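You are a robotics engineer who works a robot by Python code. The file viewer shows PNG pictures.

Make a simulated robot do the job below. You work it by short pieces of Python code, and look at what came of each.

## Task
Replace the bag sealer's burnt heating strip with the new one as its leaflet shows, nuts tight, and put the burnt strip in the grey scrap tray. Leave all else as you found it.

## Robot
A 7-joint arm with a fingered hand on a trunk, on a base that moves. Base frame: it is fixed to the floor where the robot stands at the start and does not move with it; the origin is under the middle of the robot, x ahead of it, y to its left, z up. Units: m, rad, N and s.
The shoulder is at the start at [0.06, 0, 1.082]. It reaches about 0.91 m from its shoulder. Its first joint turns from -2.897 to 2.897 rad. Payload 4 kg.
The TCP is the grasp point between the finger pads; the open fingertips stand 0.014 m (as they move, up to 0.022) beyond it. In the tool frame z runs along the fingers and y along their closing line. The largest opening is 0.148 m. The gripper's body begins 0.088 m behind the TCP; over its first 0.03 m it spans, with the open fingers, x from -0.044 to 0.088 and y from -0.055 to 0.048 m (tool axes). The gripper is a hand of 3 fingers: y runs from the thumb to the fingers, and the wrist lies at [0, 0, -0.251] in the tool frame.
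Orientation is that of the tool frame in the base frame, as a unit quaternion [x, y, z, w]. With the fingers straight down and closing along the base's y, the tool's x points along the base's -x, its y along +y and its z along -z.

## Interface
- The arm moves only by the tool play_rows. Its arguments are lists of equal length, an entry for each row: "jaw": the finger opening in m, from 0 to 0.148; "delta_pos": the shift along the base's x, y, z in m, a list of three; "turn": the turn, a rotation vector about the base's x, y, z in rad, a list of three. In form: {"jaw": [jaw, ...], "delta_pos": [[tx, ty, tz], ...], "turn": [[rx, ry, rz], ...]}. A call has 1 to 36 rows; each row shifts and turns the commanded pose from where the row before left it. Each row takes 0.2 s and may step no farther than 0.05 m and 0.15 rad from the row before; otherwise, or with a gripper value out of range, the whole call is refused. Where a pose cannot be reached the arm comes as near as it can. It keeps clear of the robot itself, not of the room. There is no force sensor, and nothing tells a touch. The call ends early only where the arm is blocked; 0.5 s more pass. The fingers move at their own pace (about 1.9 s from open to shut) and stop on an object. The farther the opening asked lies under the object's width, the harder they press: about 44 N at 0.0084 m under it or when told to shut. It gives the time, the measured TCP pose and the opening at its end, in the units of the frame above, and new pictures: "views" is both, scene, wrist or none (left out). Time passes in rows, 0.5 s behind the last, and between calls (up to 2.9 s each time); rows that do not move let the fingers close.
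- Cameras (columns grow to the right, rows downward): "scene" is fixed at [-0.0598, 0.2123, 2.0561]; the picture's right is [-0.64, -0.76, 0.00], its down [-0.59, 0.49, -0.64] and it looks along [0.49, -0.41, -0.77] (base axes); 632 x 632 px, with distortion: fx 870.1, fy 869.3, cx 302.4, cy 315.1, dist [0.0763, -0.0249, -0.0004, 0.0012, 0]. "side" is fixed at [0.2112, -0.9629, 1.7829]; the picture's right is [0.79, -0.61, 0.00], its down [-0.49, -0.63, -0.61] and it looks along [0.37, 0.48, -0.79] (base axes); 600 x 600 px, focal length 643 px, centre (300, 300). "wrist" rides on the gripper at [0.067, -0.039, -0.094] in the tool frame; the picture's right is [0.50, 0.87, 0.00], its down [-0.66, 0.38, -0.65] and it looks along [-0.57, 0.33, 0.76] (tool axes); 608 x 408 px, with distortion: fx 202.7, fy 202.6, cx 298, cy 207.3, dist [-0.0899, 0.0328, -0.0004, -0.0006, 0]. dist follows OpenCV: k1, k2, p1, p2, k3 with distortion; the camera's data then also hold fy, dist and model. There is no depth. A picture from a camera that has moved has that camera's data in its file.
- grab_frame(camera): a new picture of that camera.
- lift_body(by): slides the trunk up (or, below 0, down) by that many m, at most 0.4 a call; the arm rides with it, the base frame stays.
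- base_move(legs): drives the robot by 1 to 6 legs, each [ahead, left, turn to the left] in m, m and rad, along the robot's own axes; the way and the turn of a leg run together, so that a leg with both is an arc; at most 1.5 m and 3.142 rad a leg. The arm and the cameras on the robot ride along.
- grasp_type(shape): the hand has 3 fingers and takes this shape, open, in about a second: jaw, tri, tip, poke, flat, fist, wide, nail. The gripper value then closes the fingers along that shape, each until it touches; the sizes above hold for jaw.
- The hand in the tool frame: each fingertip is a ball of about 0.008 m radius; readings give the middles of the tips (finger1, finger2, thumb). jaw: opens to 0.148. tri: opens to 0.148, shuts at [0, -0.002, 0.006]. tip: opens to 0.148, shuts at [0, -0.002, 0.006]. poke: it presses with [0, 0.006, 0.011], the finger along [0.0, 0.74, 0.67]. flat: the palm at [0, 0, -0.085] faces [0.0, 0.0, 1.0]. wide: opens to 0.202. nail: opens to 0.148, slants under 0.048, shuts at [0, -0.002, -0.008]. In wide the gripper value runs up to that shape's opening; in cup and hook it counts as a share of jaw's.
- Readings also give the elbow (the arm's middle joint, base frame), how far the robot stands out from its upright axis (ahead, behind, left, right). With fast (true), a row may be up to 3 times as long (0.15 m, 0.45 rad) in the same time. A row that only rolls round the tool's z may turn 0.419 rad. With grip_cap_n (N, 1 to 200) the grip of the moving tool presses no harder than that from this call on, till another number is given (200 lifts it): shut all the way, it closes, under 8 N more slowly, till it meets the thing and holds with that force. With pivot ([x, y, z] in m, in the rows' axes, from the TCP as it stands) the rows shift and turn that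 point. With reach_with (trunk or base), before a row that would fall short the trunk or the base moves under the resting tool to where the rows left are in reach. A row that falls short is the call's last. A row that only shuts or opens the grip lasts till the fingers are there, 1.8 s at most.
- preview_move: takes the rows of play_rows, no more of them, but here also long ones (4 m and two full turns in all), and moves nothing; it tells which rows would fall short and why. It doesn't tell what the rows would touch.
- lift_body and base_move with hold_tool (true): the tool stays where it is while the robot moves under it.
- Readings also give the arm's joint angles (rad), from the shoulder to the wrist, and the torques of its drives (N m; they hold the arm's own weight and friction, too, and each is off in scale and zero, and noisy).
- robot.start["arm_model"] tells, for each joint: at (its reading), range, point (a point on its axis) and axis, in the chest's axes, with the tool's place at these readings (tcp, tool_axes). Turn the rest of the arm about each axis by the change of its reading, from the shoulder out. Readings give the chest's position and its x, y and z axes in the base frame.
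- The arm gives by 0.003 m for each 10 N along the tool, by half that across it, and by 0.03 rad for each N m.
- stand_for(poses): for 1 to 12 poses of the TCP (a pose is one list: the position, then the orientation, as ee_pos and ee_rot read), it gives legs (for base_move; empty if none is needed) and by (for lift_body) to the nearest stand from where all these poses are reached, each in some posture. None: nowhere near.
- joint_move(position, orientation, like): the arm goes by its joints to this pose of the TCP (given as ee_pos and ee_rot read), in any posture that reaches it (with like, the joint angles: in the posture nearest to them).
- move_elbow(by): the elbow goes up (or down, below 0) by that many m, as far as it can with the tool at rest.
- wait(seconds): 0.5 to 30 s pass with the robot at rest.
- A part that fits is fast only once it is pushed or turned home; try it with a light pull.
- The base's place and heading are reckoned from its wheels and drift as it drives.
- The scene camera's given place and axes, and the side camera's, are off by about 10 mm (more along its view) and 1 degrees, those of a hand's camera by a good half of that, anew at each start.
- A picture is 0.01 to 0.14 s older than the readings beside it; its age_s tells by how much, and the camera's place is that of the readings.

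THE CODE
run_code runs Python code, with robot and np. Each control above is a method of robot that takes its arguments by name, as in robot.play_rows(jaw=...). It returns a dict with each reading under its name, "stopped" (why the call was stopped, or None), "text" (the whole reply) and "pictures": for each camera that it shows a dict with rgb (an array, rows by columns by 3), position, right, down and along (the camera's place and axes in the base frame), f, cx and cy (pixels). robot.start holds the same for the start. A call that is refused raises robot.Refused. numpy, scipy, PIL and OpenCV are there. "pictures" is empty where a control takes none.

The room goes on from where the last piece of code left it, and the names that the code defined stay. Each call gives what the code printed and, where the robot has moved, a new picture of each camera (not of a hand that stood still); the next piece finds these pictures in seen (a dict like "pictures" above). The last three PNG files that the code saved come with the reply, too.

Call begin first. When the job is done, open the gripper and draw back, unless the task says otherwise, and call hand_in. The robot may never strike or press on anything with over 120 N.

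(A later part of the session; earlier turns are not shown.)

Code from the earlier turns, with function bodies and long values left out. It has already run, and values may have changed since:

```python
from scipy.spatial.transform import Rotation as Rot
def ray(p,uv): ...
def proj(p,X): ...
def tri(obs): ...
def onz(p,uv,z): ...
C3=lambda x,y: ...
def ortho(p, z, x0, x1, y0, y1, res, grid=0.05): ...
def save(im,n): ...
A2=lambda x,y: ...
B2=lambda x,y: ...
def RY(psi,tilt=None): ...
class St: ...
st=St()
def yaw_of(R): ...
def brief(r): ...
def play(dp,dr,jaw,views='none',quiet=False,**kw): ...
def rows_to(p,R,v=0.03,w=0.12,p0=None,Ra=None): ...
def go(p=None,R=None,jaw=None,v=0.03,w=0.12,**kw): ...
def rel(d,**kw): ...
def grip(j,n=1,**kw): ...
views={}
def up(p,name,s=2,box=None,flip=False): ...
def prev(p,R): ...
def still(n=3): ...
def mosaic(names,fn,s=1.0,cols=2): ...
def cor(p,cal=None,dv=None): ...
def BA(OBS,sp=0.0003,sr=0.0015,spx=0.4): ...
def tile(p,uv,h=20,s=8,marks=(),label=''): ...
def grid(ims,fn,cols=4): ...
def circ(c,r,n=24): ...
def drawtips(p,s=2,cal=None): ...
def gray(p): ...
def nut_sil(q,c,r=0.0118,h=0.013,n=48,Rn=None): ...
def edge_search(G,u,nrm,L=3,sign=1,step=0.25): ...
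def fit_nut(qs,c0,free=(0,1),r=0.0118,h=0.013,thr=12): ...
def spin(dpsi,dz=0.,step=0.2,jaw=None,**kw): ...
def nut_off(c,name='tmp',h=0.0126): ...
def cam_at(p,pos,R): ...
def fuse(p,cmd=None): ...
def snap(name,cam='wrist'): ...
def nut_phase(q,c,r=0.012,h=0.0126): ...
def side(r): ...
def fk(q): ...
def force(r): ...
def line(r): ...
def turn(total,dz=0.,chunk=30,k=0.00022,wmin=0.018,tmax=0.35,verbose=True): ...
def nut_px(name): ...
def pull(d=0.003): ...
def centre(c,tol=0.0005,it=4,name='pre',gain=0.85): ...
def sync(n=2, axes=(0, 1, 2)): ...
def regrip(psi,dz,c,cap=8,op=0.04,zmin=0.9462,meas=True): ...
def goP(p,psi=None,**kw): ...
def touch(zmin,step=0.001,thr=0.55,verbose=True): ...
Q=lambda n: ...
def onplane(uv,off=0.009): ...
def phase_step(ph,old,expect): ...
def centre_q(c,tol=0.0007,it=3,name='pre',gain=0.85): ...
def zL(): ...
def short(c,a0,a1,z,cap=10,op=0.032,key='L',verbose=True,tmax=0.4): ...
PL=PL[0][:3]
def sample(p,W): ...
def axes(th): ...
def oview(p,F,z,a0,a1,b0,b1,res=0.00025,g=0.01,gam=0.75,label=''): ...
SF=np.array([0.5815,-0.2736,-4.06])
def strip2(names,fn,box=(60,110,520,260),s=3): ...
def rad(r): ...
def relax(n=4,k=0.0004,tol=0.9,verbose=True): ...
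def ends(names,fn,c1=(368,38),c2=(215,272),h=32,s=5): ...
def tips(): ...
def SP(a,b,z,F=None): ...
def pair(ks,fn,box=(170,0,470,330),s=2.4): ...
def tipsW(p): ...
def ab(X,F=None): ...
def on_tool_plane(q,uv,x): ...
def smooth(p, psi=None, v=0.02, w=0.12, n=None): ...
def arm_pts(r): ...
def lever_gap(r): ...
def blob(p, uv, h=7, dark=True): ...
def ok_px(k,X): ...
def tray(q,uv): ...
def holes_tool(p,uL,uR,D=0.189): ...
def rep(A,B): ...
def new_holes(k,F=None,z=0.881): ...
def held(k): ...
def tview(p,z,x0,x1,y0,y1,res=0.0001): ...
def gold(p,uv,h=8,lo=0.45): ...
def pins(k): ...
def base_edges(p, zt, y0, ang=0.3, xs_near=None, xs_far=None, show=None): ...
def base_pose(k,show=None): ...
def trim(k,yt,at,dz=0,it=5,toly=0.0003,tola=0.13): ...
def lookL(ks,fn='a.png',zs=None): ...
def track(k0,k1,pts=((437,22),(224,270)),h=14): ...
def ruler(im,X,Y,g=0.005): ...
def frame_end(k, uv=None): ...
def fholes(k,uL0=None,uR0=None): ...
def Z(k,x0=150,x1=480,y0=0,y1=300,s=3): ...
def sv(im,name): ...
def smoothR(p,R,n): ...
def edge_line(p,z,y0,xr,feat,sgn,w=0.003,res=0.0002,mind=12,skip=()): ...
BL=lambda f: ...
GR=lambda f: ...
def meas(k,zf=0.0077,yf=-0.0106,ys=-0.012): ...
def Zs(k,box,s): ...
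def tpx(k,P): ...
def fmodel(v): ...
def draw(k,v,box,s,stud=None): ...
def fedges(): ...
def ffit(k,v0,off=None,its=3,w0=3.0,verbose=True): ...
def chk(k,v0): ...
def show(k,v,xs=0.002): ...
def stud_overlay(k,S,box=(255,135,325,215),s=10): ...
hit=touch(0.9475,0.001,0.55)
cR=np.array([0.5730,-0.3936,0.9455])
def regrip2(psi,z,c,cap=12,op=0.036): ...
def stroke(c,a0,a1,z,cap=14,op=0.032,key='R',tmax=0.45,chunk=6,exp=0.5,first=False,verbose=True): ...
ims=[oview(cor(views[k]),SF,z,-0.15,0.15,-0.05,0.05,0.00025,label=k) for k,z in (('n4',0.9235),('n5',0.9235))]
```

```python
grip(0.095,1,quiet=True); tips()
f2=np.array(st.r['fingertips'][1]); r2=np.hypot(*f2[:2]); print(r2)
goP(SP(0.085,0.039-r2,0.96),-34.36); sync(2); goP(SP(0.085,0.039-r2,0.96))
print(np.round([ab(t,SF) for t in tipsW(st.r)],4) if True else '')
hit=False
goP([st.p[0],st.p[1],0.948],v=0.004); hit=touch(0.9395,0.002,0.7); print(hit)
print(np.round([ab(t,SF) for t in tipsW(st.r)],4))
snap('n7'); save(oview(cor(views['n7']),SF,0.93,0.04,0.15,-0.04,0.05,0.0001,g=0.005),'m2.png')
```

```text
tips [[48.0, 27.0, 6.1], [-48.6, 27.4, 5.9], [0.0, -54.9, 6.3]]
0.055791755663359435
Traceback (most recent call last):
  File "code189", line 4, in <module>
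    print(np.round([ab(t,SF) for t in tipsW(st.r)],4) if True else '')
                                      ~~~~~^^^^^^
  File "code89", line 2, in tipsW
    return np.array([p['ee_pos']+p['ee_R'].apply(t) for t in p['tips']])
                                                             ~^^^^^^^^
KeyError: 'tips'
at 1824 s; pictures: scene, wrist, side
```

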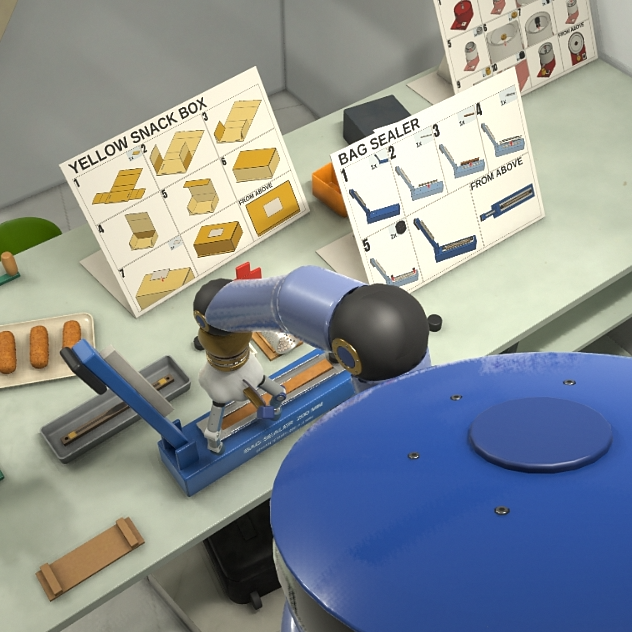

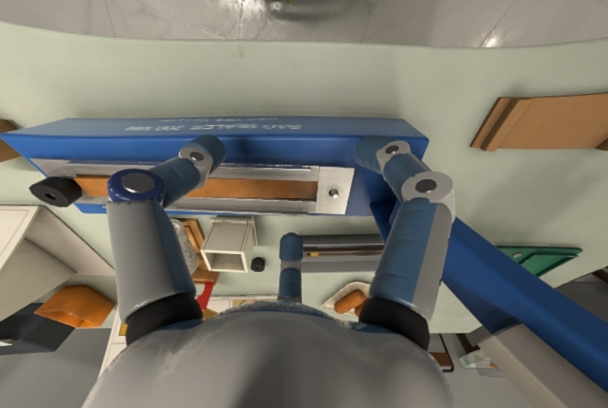

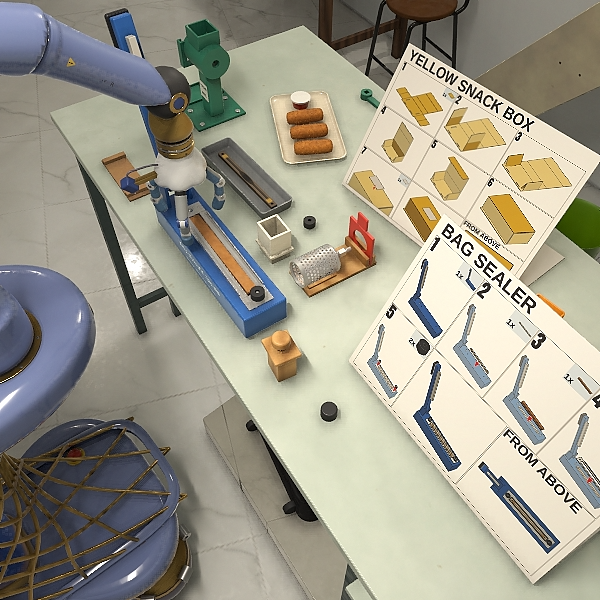

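```python
def tab():
    T=[st.r['ee_pos']+Rot.from_quat(st.r['ee_rot']).apply(t) for t in st.r['fingertips']]
    e,n=axes(SF[2]); return np.round([[(t-np.array([SF[0],SF[1],0]))@e*1000,(t-np.array([SF[0],SF[1],0]))@n*1000,t[2]*1000] for t in T],1).tolist()
goP(SP(0.072,0.039-r2,0.96)); 
goP([st.p[0],st.p[1],0.948],v=0.004); hit=touch(0.9395,0.002,0.7); print(hit, tab())
e_,n_=axes(SF[2])
snap('n7'); ref=views['n7']
ims=[]
for i in range(13):
    r=rel(-n_*(0.002 if i<2 else 0.0007),quiet=True); F=force(r); p=snap('n8')
    print(i,np.round(F,2),tab()[1],r['joint torques'][3])
    ims.append(oview(cor(p),SF,0.93,0.085,0.14,-0.03,0.035,0.00025,g=0,label=str(i)))
    if np.hypot(*F[:2])>2.0 or tab()[1][1]<29.5: break
while len(ims)%5: ims.append(ims[0]*0)
save(np.vstack([np.hstack(ims[i:i+5]) for i in range(0,len(ims),5)]),'m2.png')
```

```text
psi -34 cmd [ 0.5698 -0.2006  0.946 ] err [ 0.6 -0.8  1.7] w 0.0936 tipz [0.0062, 0.0059, 0.0063] F [-0.04 -0.11 -0.03] t2,t4 -7.8 -3.8
psi -34 cmd [ 0.5698 -0.2006  0.944 ] err [ 0.3 -0.8  2.1] w 0.0936 tipz [0.0062, 0.0059, 0.0063] F [-0.08  0.11 -0.  ] t2,t4 -7.46 -3.69
psi -34 cmd [ 0.5698 -0.2006  0.942 ] err [ 1.4 -2.1  2.5] w 0.0936 tipz [0.0062, 0.0059, 0.0063] F [-0.08 -0.   -0.  ] t2,t4 -7.51 -3.94
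psi -34 cmd [ 0.5698 -0.2006  0.94  ] err [ 1.5 -0.9  2.8] w 0.0936 tipz [0.0062, 0.0059, 0.0063] F [-0.23  0.21  0.04] t2,t4 -7.25 -3.76
False [[119.5, -42.9, 936.7], [70.4, 40.5, 936.8], [23.8, -43.0, 936.5]]
0 [0.11 0.32 0.04] [70.1, 37.3, 937.0] -3.85
1 [ 0.23 -0.13 -0.02] [69.9, 35.9, 935.4] -3.77
2 [0.27 0.32 0.04] [70.3, 35.4, 935.9] -3.75
3 [-0.04  0.38  0.04] [69.1, 33.0, 935.6] -3.65
4 [ 0.16  0.03 -0.02] [69.3, 32.9, 935.6] -3.92
5 [0.15 0.39 0.03] [71.3, 32.3, 935.0] -3.69
6 [ 0.2  -0.19 -0.02] [70.0, 33.1, 935.3] -3.58
7 [0.19 0.36 0.05] [70.7, 32.4, 934.9] -3.48
8 [ 0.74 -0.18 -0.02] [70.9, 31.9, 935.8] -3.91
9 [ 0.66 -0.21 -0.04] [70.1, 29.8, 935.8] -3.44
10 [1.56 0.15 0.02] [70.3, 29.8, 935.3] -3.42
11 [ 2.3  -0.11  0.01] [70.9, 29.4, 936.4] -2.95
at 1834 s; pictures: scene, wrist, side, m2.png
```

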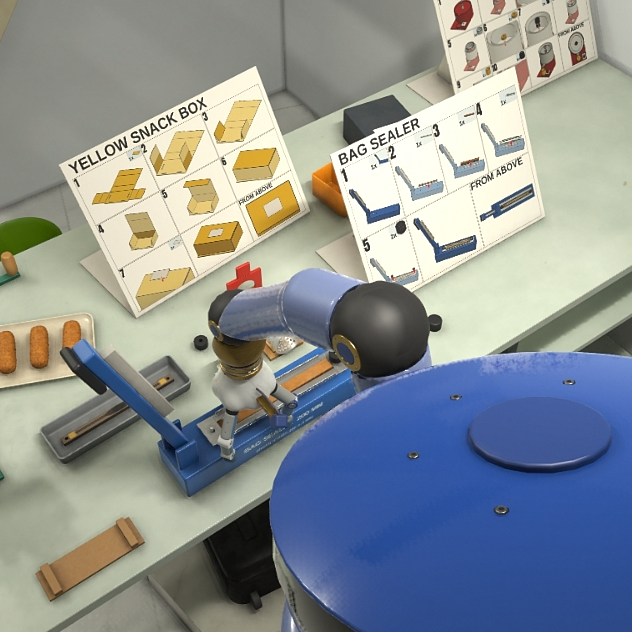

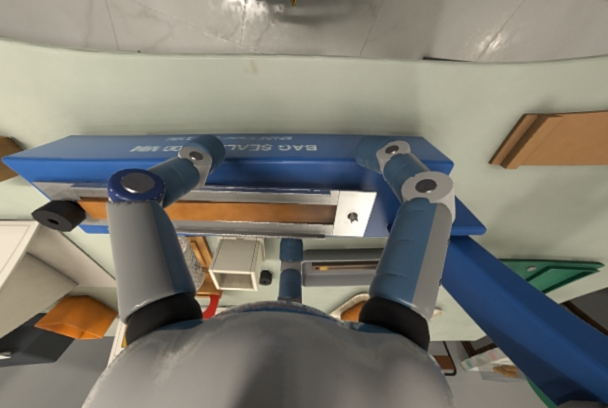

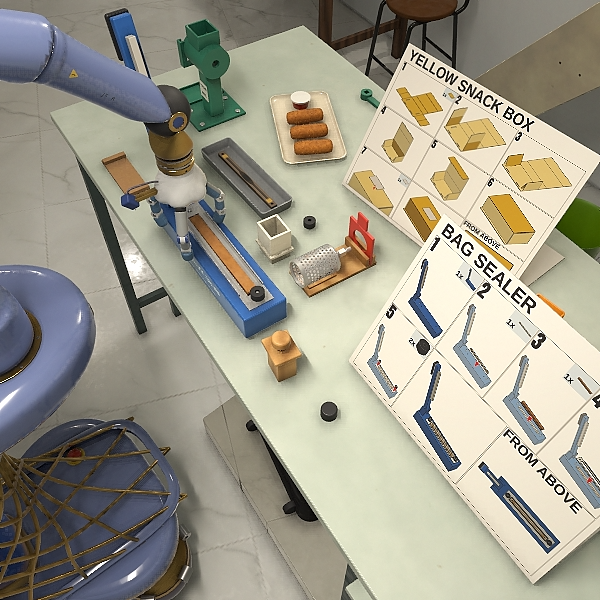

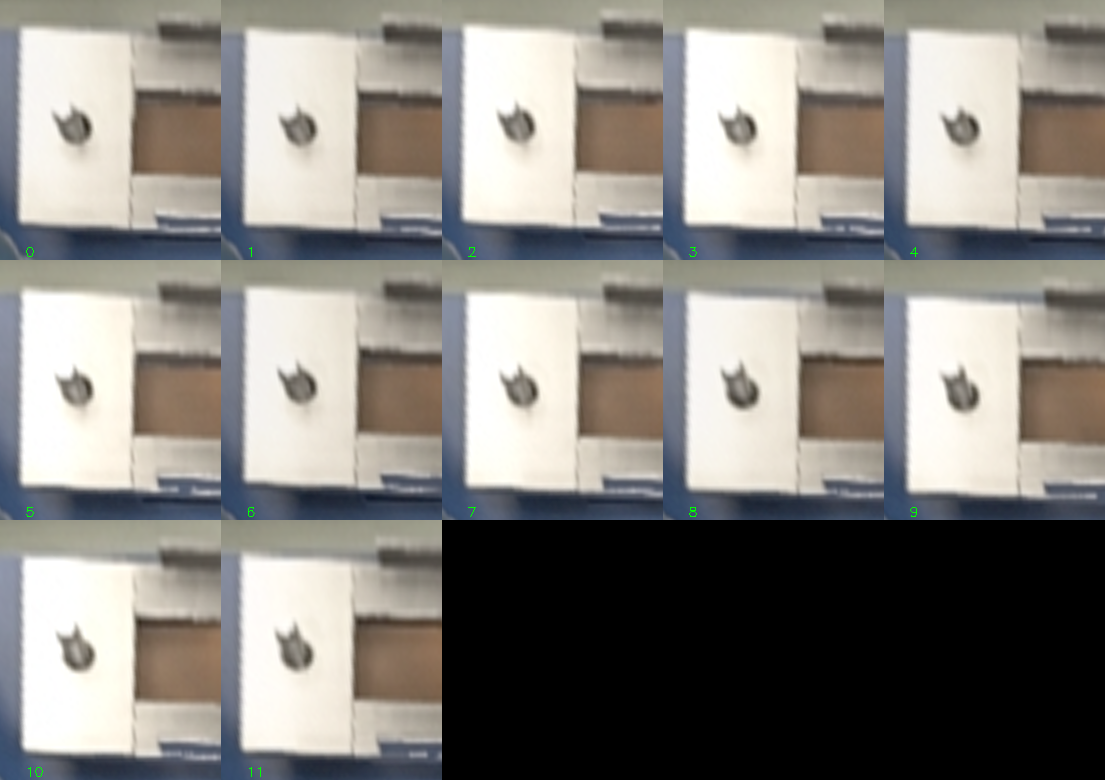

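```python
ims=[]
for i,d in enumerate([n_*0.0007,n_*0.0007,n_*0.001,n_*0.002,n_*0.003]):
    r=rel(d,quiet=True); F=force(r); p=snap('n8')
    print(i,np.round(F,2),tab()[1],r['joint torques'][3])
    ims.append(oview(cor(p),SF,0.93,0.085,0.14,-0.03,0.035,0.00025,g=0,label=str(i)))
save(np.hstack(ims),'m2.png')
snap('ms','scene'); save(np.hstack([Zs('ms0',(180,390,270,460),8),Zs('ms',(180,390,270,460),8)]),'m1.png')
```

```text
0 [ 1.83 -0.18  0.02] [71.5, 30.5, 937.0] -3.24
1 [ 1.64 -0.    0.01] [69.6, 29.9, 935.8] -3.27
2 [ 1.72 -0.3  -0.01] [71.0, 29.4, 935.5] -3.11
3 [0.7  0.64 0.05] [71.2, 30.8, 937.1] -3.77
4 [-0.27  0.13  0.02] [70.6, 35.1, 935.2] -3.78
at 1837 s; pictures: scene, wrist, side, m2.png, m1.png
```

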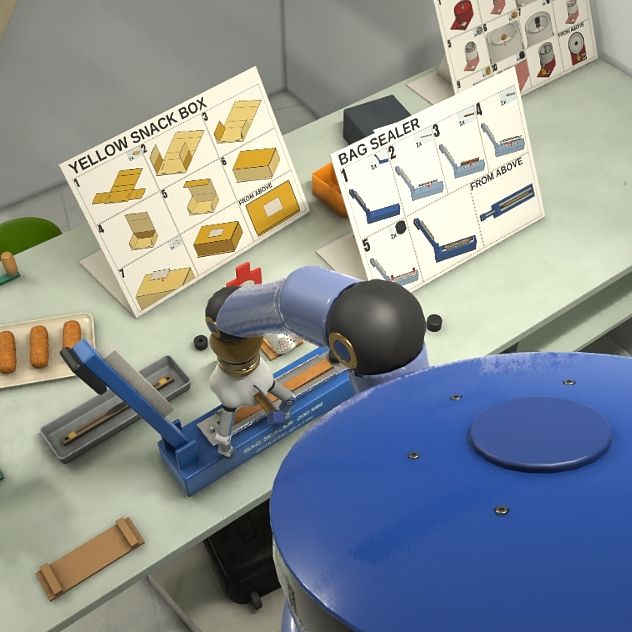

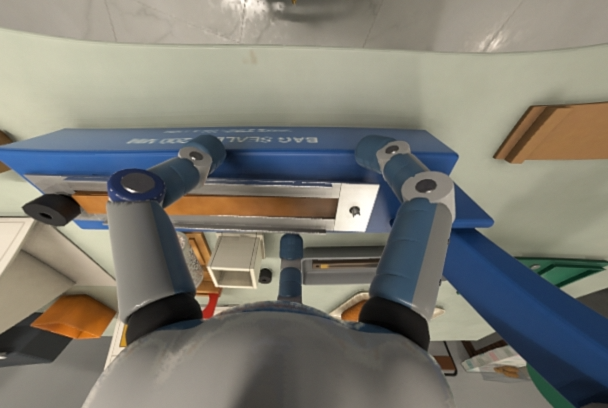

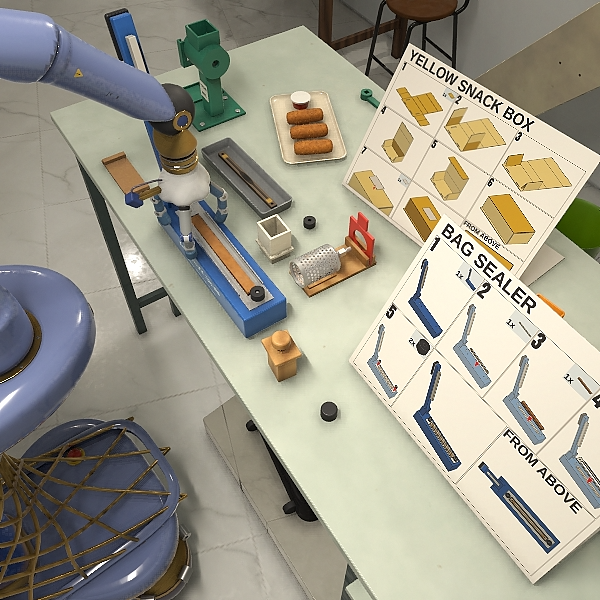

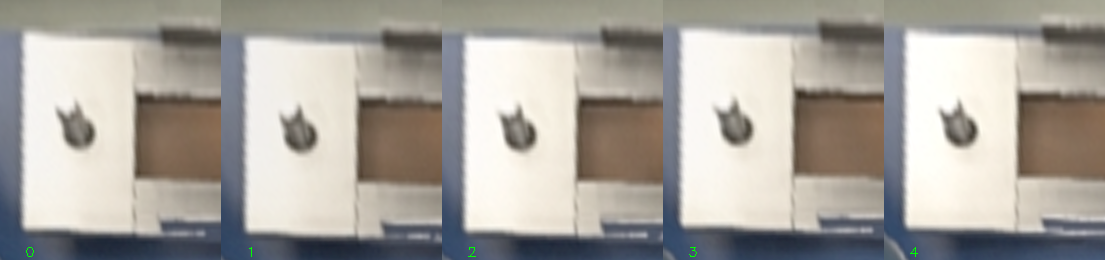

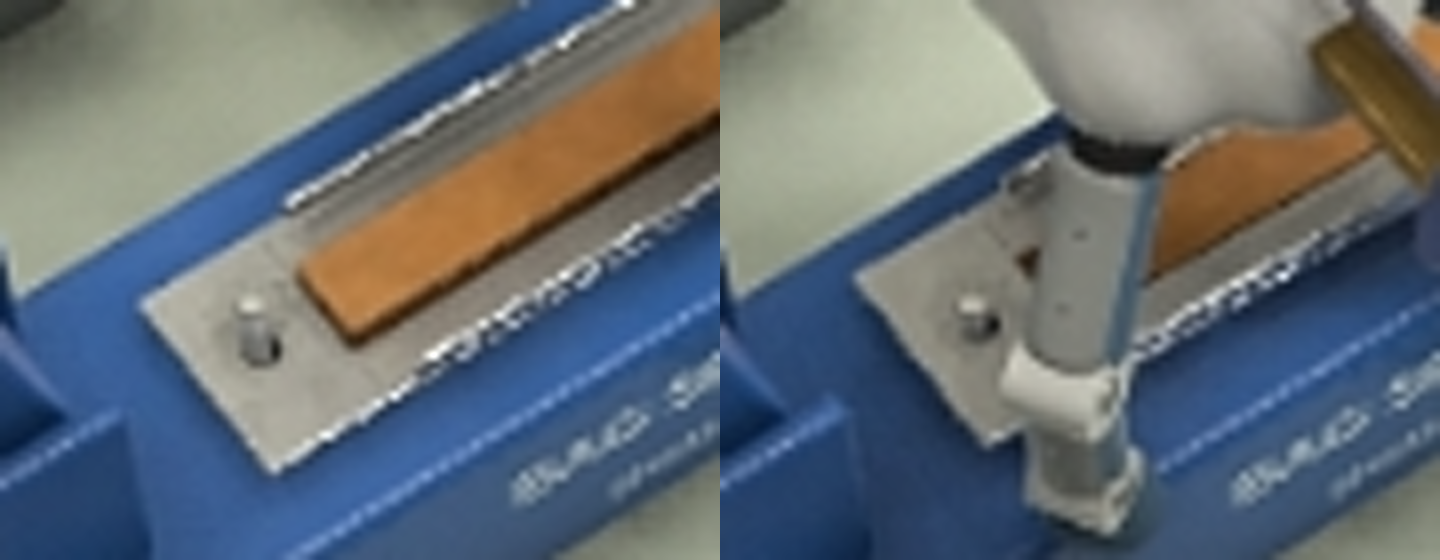

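```python
goP([st.p[0],st.p[1],0.965],v=0.008); grip(0.04,1,quiet=True)
goP(SP(0.042,0.036,0.965),-94.36); goP(SP(0.042,0.036,0.955),v=0.005); still(2); p=snap('n9'); print(ab(cor(p)['position'],SF))
save(oview(cor(p),SF,0.93,0.04,0.135,-0.035,0.035,0.00008,g=0.005,gam=0.9),'m2.png')
save(Zs('n9',(220,0,380,110),8),'m1.png')
```

```text
[[0.1142 0.0016 1.0646]]
at 1844 s; pictures: scene, wrist, side, m2.png, m1.png
```

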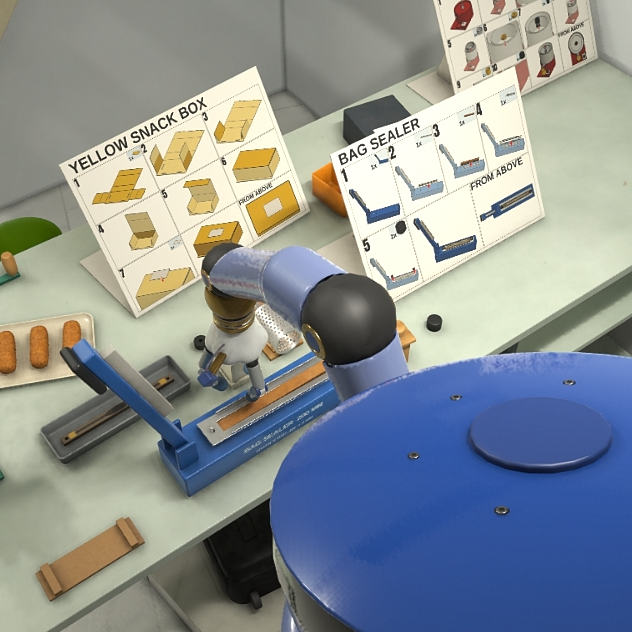

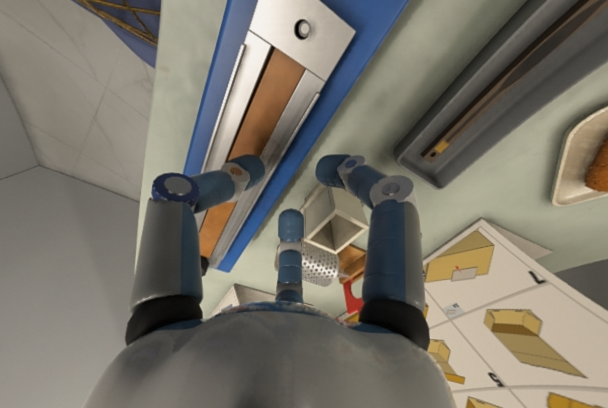

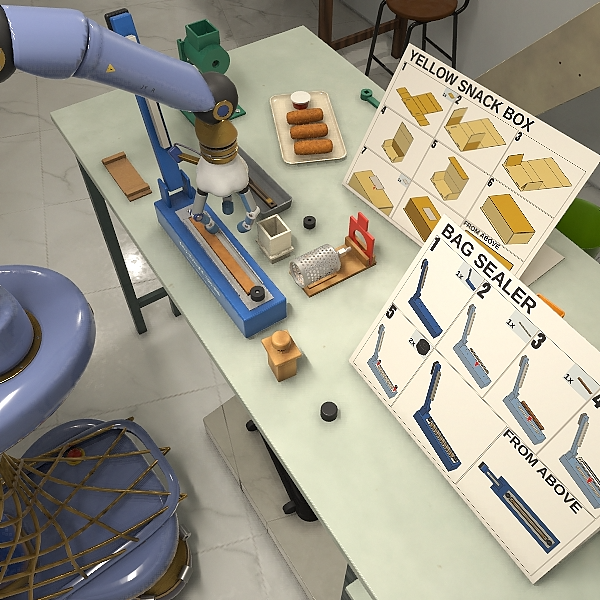

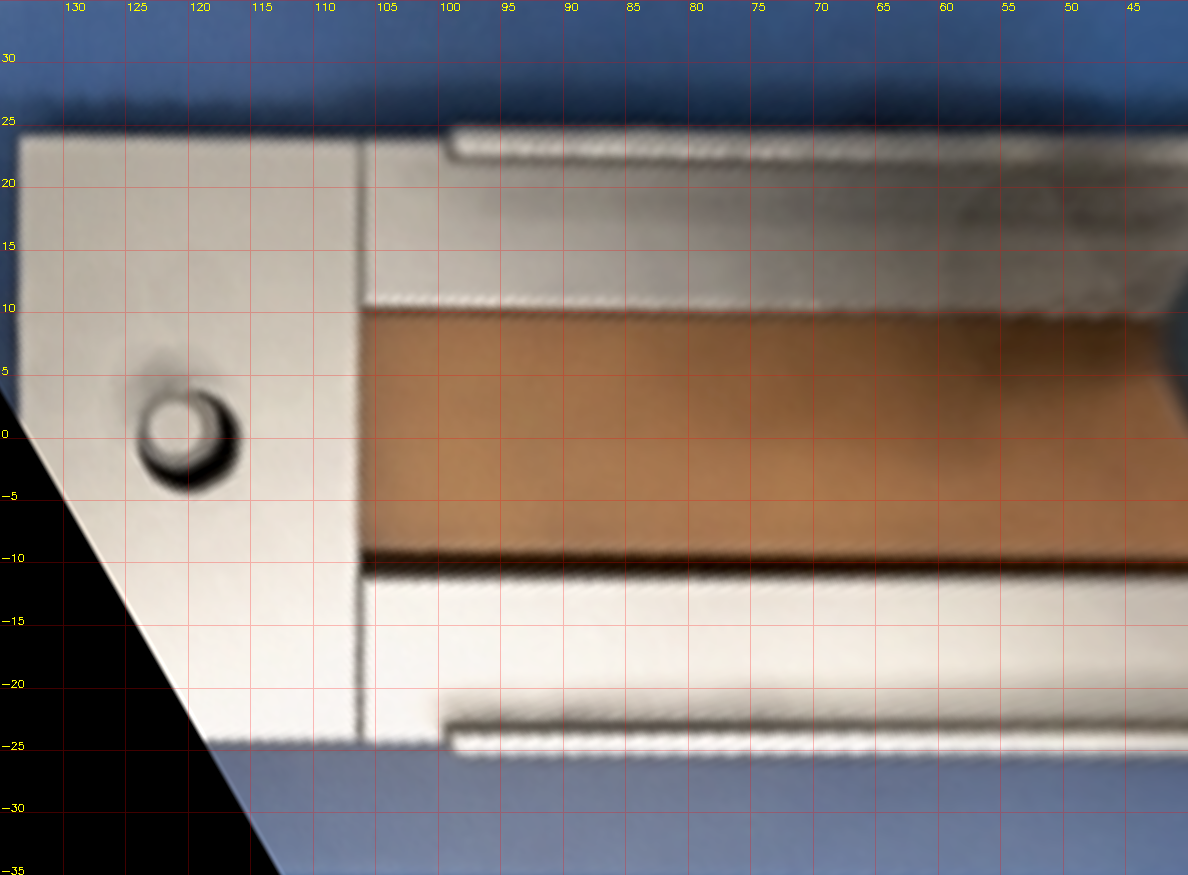

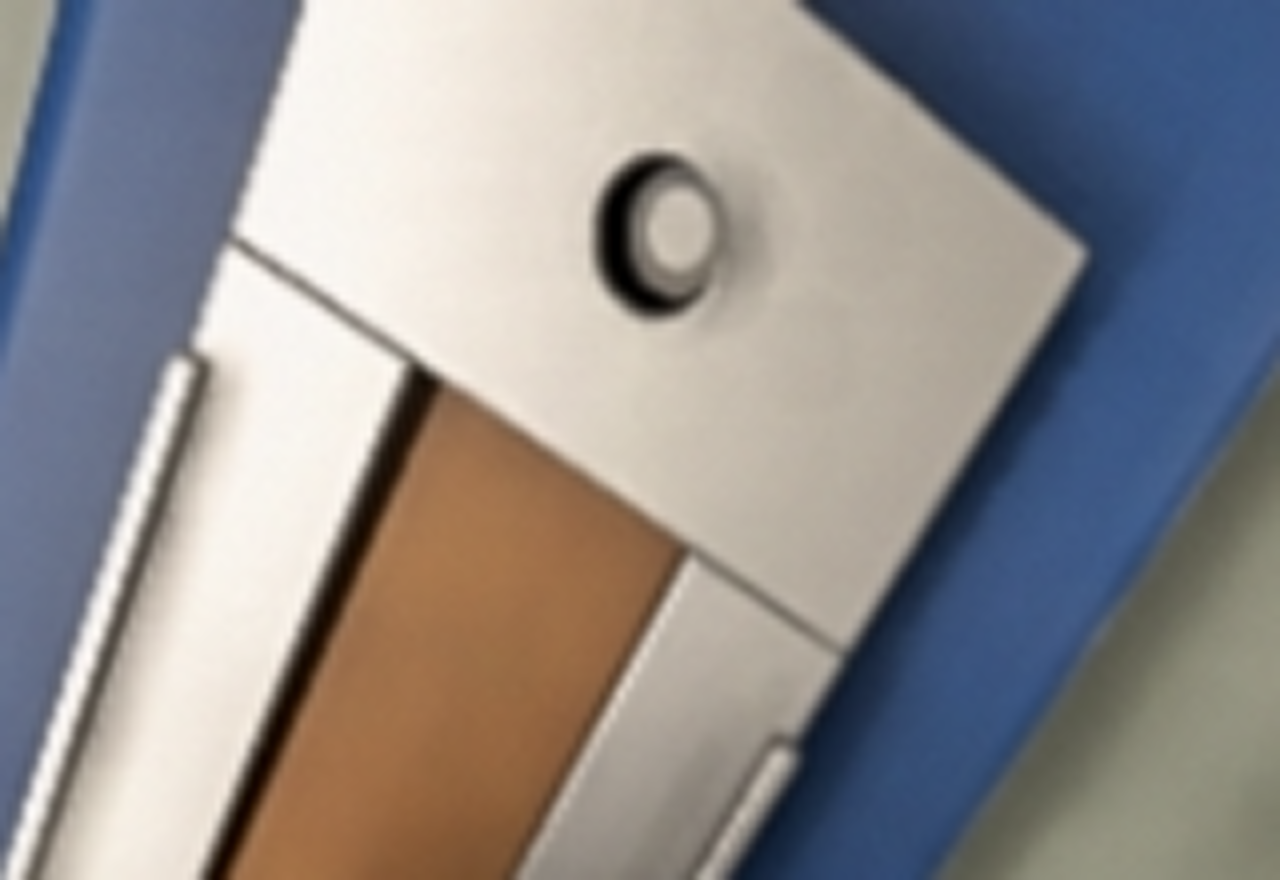

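```python
goP([st.p[0],st.p[1],0.965],v=0.008)
goP(SP(0.060,0.039-r2,0.965),-34.36); grip(0.095,1,quiet=True); sync(2); goP(SP(0.060,0.039-r2,0.95),v=0.005); sync(2,(2,))
goP([st.p[0],st.p[1],0.945],v=0.004); hit=touch(0.9385,0.002,0.7,verbose=False); print(hit,tab())
ims=[]
def rec(lbl):
    p=snap('n8'); F=force(st.r); print(lbl,np.round(F,2),tab()[:2],st.r['joint torques'][3])
    ims.append(oview(cor(p),SF,0.93,0.085,0.14,-0.03,0.035,0.00025,g=0,label=str(lbl))); return F
for i in range(13):
    r=rel(-n_*(0.003 if i<2 else 0.0007),quiet=True); F=force(r)
    if F[0]>1.3 or tab()[1][1]<28.5: break
rec('push')
for i in range(4):
    r=rel(e_*0.001,quiet=True); F=rec('drag%d'%i)
    if abs(F[1])>2: break
rel(n_*0.005,v=0.0025,quiet=True); rec('off')
while len(ims)%6: ims.append(ims[0]*0)
save(np.vstack([np.hstack(ims[i:i+6]) for i in range(0,len(ims),6)]),'m2.png')
```

```text
False [[107.3, -45.2, 932.1], [59.9, 37.6, 932.8], [12.4, -44.4, 933.2]]
push [ 1.67 -0.35 -0.04] [[108.6, -54.6, 932.0], [61.1, 29.2, 932.4]] -3.11
drag0 [ 1.55 -0.85 -0.04] [[108.3, -53.2, 931.5], [60.8, 30.6, 931.7]] -3.22
drag1 [ 2.76 -0.67  0.02] [[108.8, -55.3, 933.3], [61.3, 28.5, 933.5]] -3.27
drag2 [ 2.37 -1.28 -0.08] [[110.8, -54.1, 931.7], [63.5, 29.7, 931.4]] -2.77
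drag3 [ 2.77 -0.87 -0.02] [[111.5, -54.1, 931.4], [63.9, 29.5, 931.3]] -3.04
off [ 0.66 -0.3  -0.02] [[111.1, -49.1, 932.0], [64.1, 30.7, 932.5]] -3.64
at 1860 s; pictures: scene, wrist, side, m2.png
```

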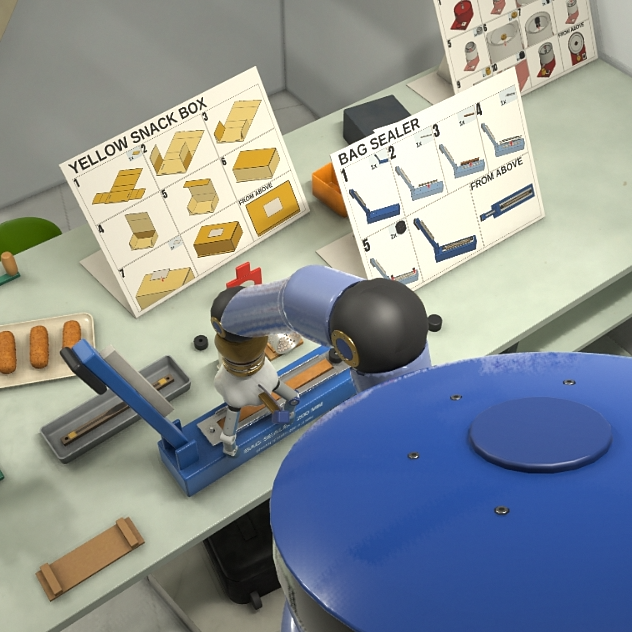

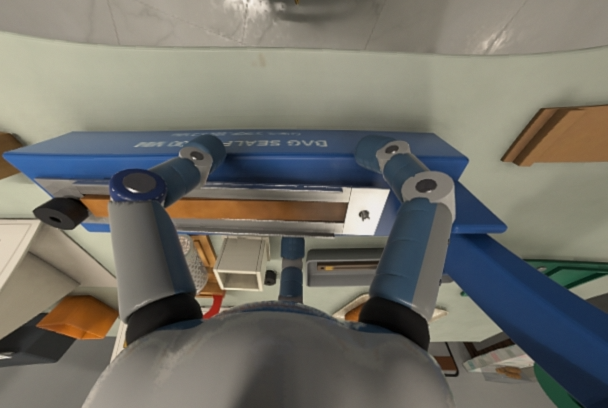

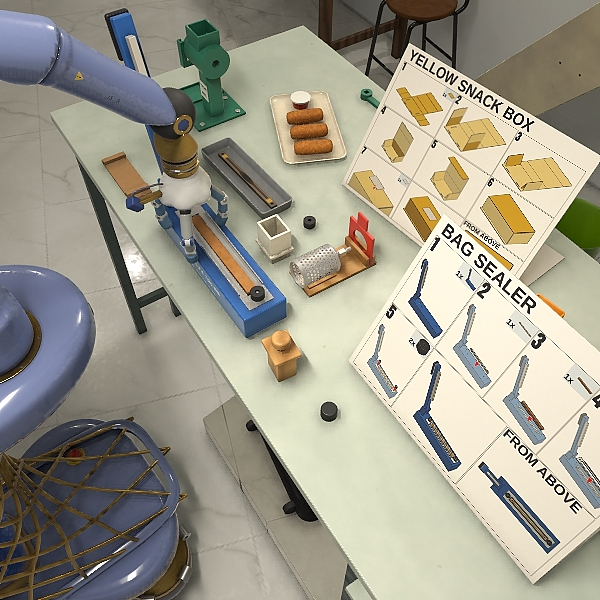

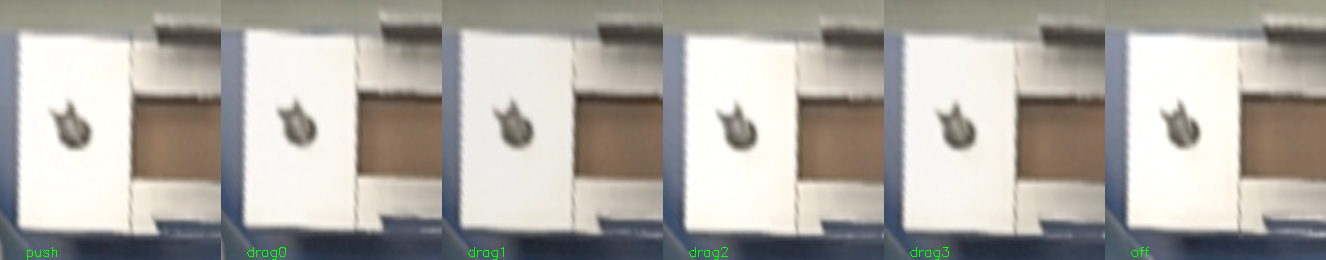

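```python
ims=[]
goP(SP(0.061,-0.0107,st.p[2]),v=0.003); rec('mid')
grip(0.078,1,quiet=True,grip_cap_n=4); rec('78')
grip(0.063,1,quiet=True,grip_cap_n=4); rec('63'); print(tab())
for i in range(3):
    r=rel(e_*0.001,quiet=True); F=rec('drag%d'%i)
    if abs(F[1])>2.5: break
while len(ims)%6: ims.append(ims[0]*0)
save(np.vstack([np.hstack(ims[i:i+6]) for i in range(0,len(ims),6)]),'m2.png')
```

```text
mid [-0.24 -0.22 -0.03] [[108.8, -39.6, 931.2], [61.5, 44.0, 932.1]] -3.64
78 [ 0.08 -0.08 -0.02] [[102.3, -33.9, 931.9], [61.6, 35.3, 931.8]] -3.77
63 [-0.35 -0.24 -0.02] [[93.2, -31.9, 932.4], [61.7, 28.5, 931.7]] -3.84
[[93.2, -31.9, 932.4], [61.7, 28.5, 931.7], [29.0, -30.7, 931.5]]
drag0 [-0.16 -0.7  -0.04] [[94.6, -30.0, 933.0], [60.5, 32.2, 932.3]] -4.11
drag1 [-0.2  -0.33  0.  ] [[95.8, -30.2, 933.7], [61.6, 31.1, 933.7]] -3.84
drag2 [-0.2  -1.26 -0.03] [[96.7, -29.7, 932.0], [63.0, 31.8, 932.2]] -4.19
at 1865 s; pictures: scene, wrist, side, m2.png
```

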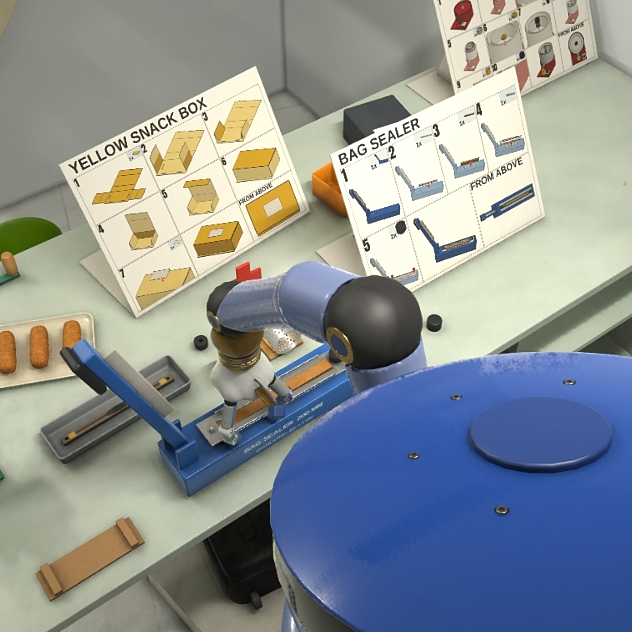

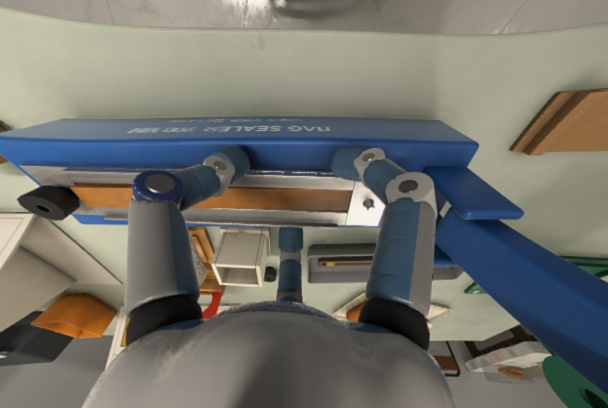

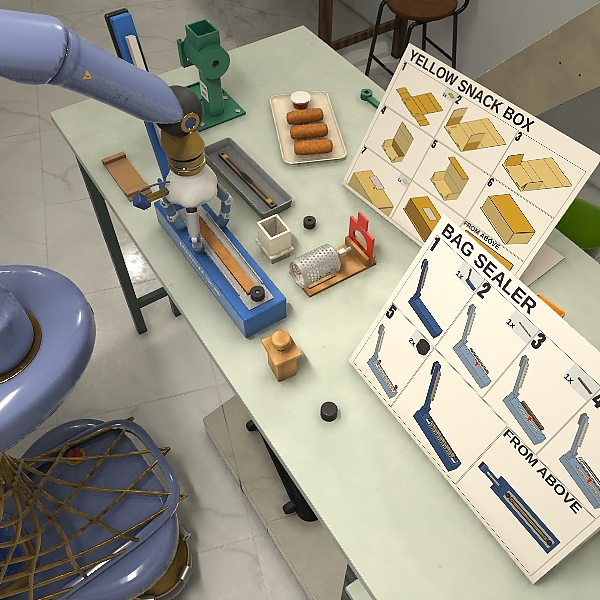

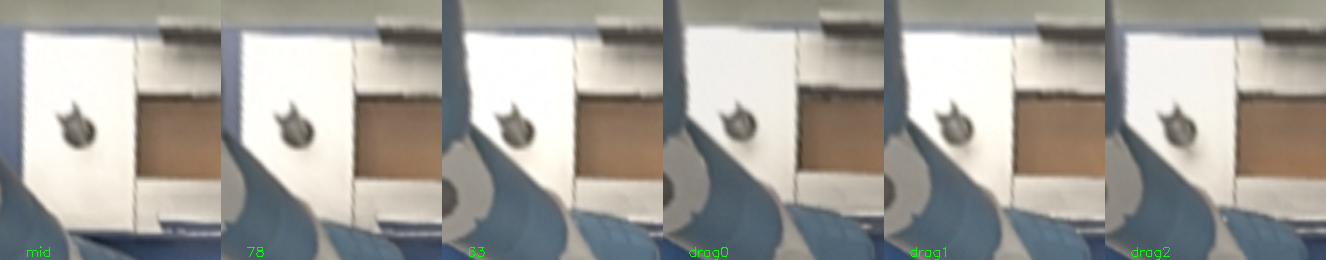

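```python
ims=[]
r=rel(e_*0.0007-n_*0.0004,quiet=True); rec('drag3')
r=rel([0,0,-0.001],quiet=True); rec('dn1')
r=rel([0,0,-0.001],quiet=True); rec('dn2')
grip(0.078,1,quiet=True,grip_cap_n=4); rec('78')
while len(ims)%6: ims.append(ims[0]*0)
save(np.vstack([np.hstack(ims[i:i+6]) for i in range(0,len(ims),6)]),'m2.png')
snap('ms','scene'); save(np.hstack([Zs('ms0',(180,390,270,460),8),Zs('ms',(180,390,270,460),8)]),'m1.png')
```

```text
drag3 [ 0.04 -1.48 -0.07] [[97.5, -29.7, 933.2], [62.5, 31.5, 932.7]] -4.35
dn1 [-0.16 -0.44 -0.07] [[94.6, -30.4, 932.5], [61.8, 30.7, 931.0]] -3.85
dn2 [ 0.04 -1.14 -0.08] [[96.4, -30.1, 932.9], [62.2, 31.0, 931.1]] -4.08
78 [0.16 0.13 0.02] [[103.6, -34.1, 932.0], [63.3, 36.3, 931.4]] -3.79
at 1868 s; pictures: scene, wrist, side, m2.png, m1.png
```

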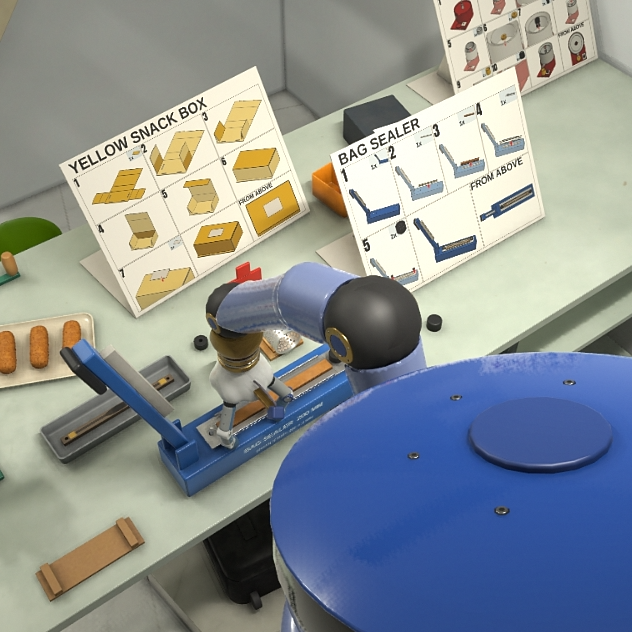

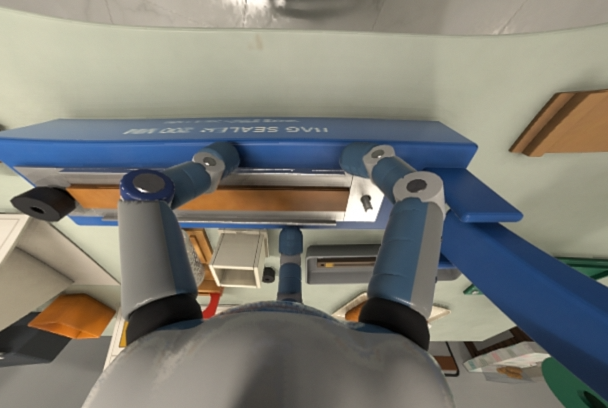

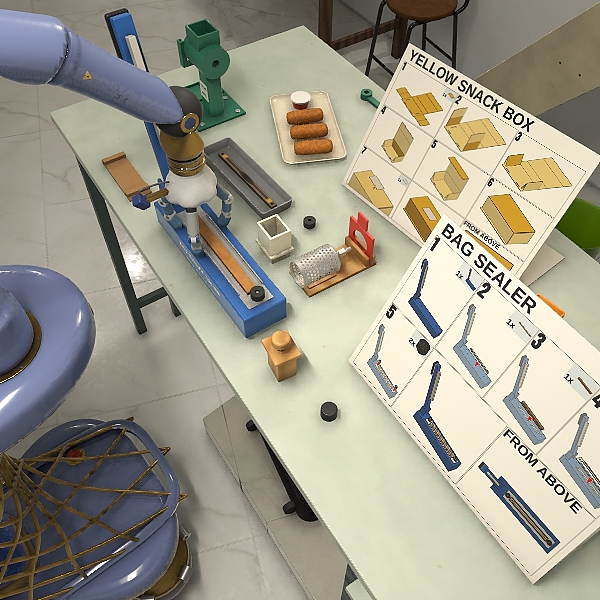

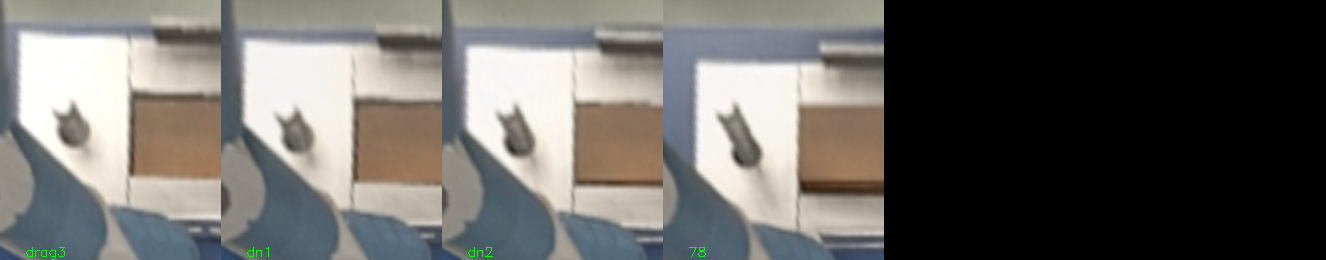

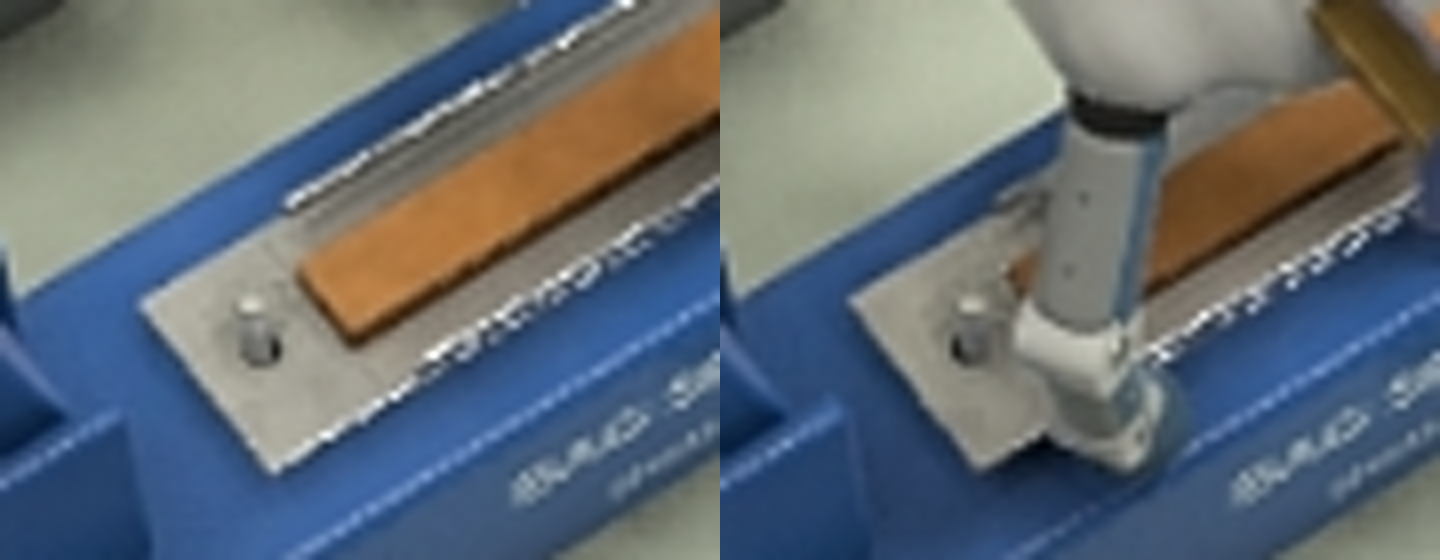

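```python
goP([st.p[0],st.p[1],0.97],v=0.008)
goP([0.6005,-0.2735,0.9895],-30.15,jaw=0.07); sync(2); goP([0.6005,-0.2735,0.9895]); snap('n10')
ims=[oview(cor(views[k]),SF,z,-0.15,0.15,-0.05,0.05,0.00025,label=k) for k,z in (('f1',0.9235),('n4',0.9235),('n10',0.9235))]
save(np.vstack(ims),'m1.png')
grip(0.036,1,quiet=True,grip_cap_n=8)
goP([0.70,-0.255,1.0],-30); goP([PL[0],PL[1],0.99],-30); goP([PL[0],PL[1],0.90],v=0.012); print(sync(2))
p=snap('b0'); x,m,n=fit_nut([cor(p)],PL,r=0.012,h=0.0126); print(x,m,n); line(st.r)
```

```text
[0.0008 0.0015 0.0005]
[ 0.7855 -0.2662  0.8775  0.012   0.0126] 0.12427196586106311 48
psi -30 cmd [ 0.7853 -0.2648  0.9005] err [ 0.  -0.2  0.6] w 0.0366 tipz [0.0057, 0.0068, 0.0055] F [0.08 0.05 0.01] t2,t4 -13.56 -4.61
at 1879 s; pictures: scene, wrist, side, m1.png
```

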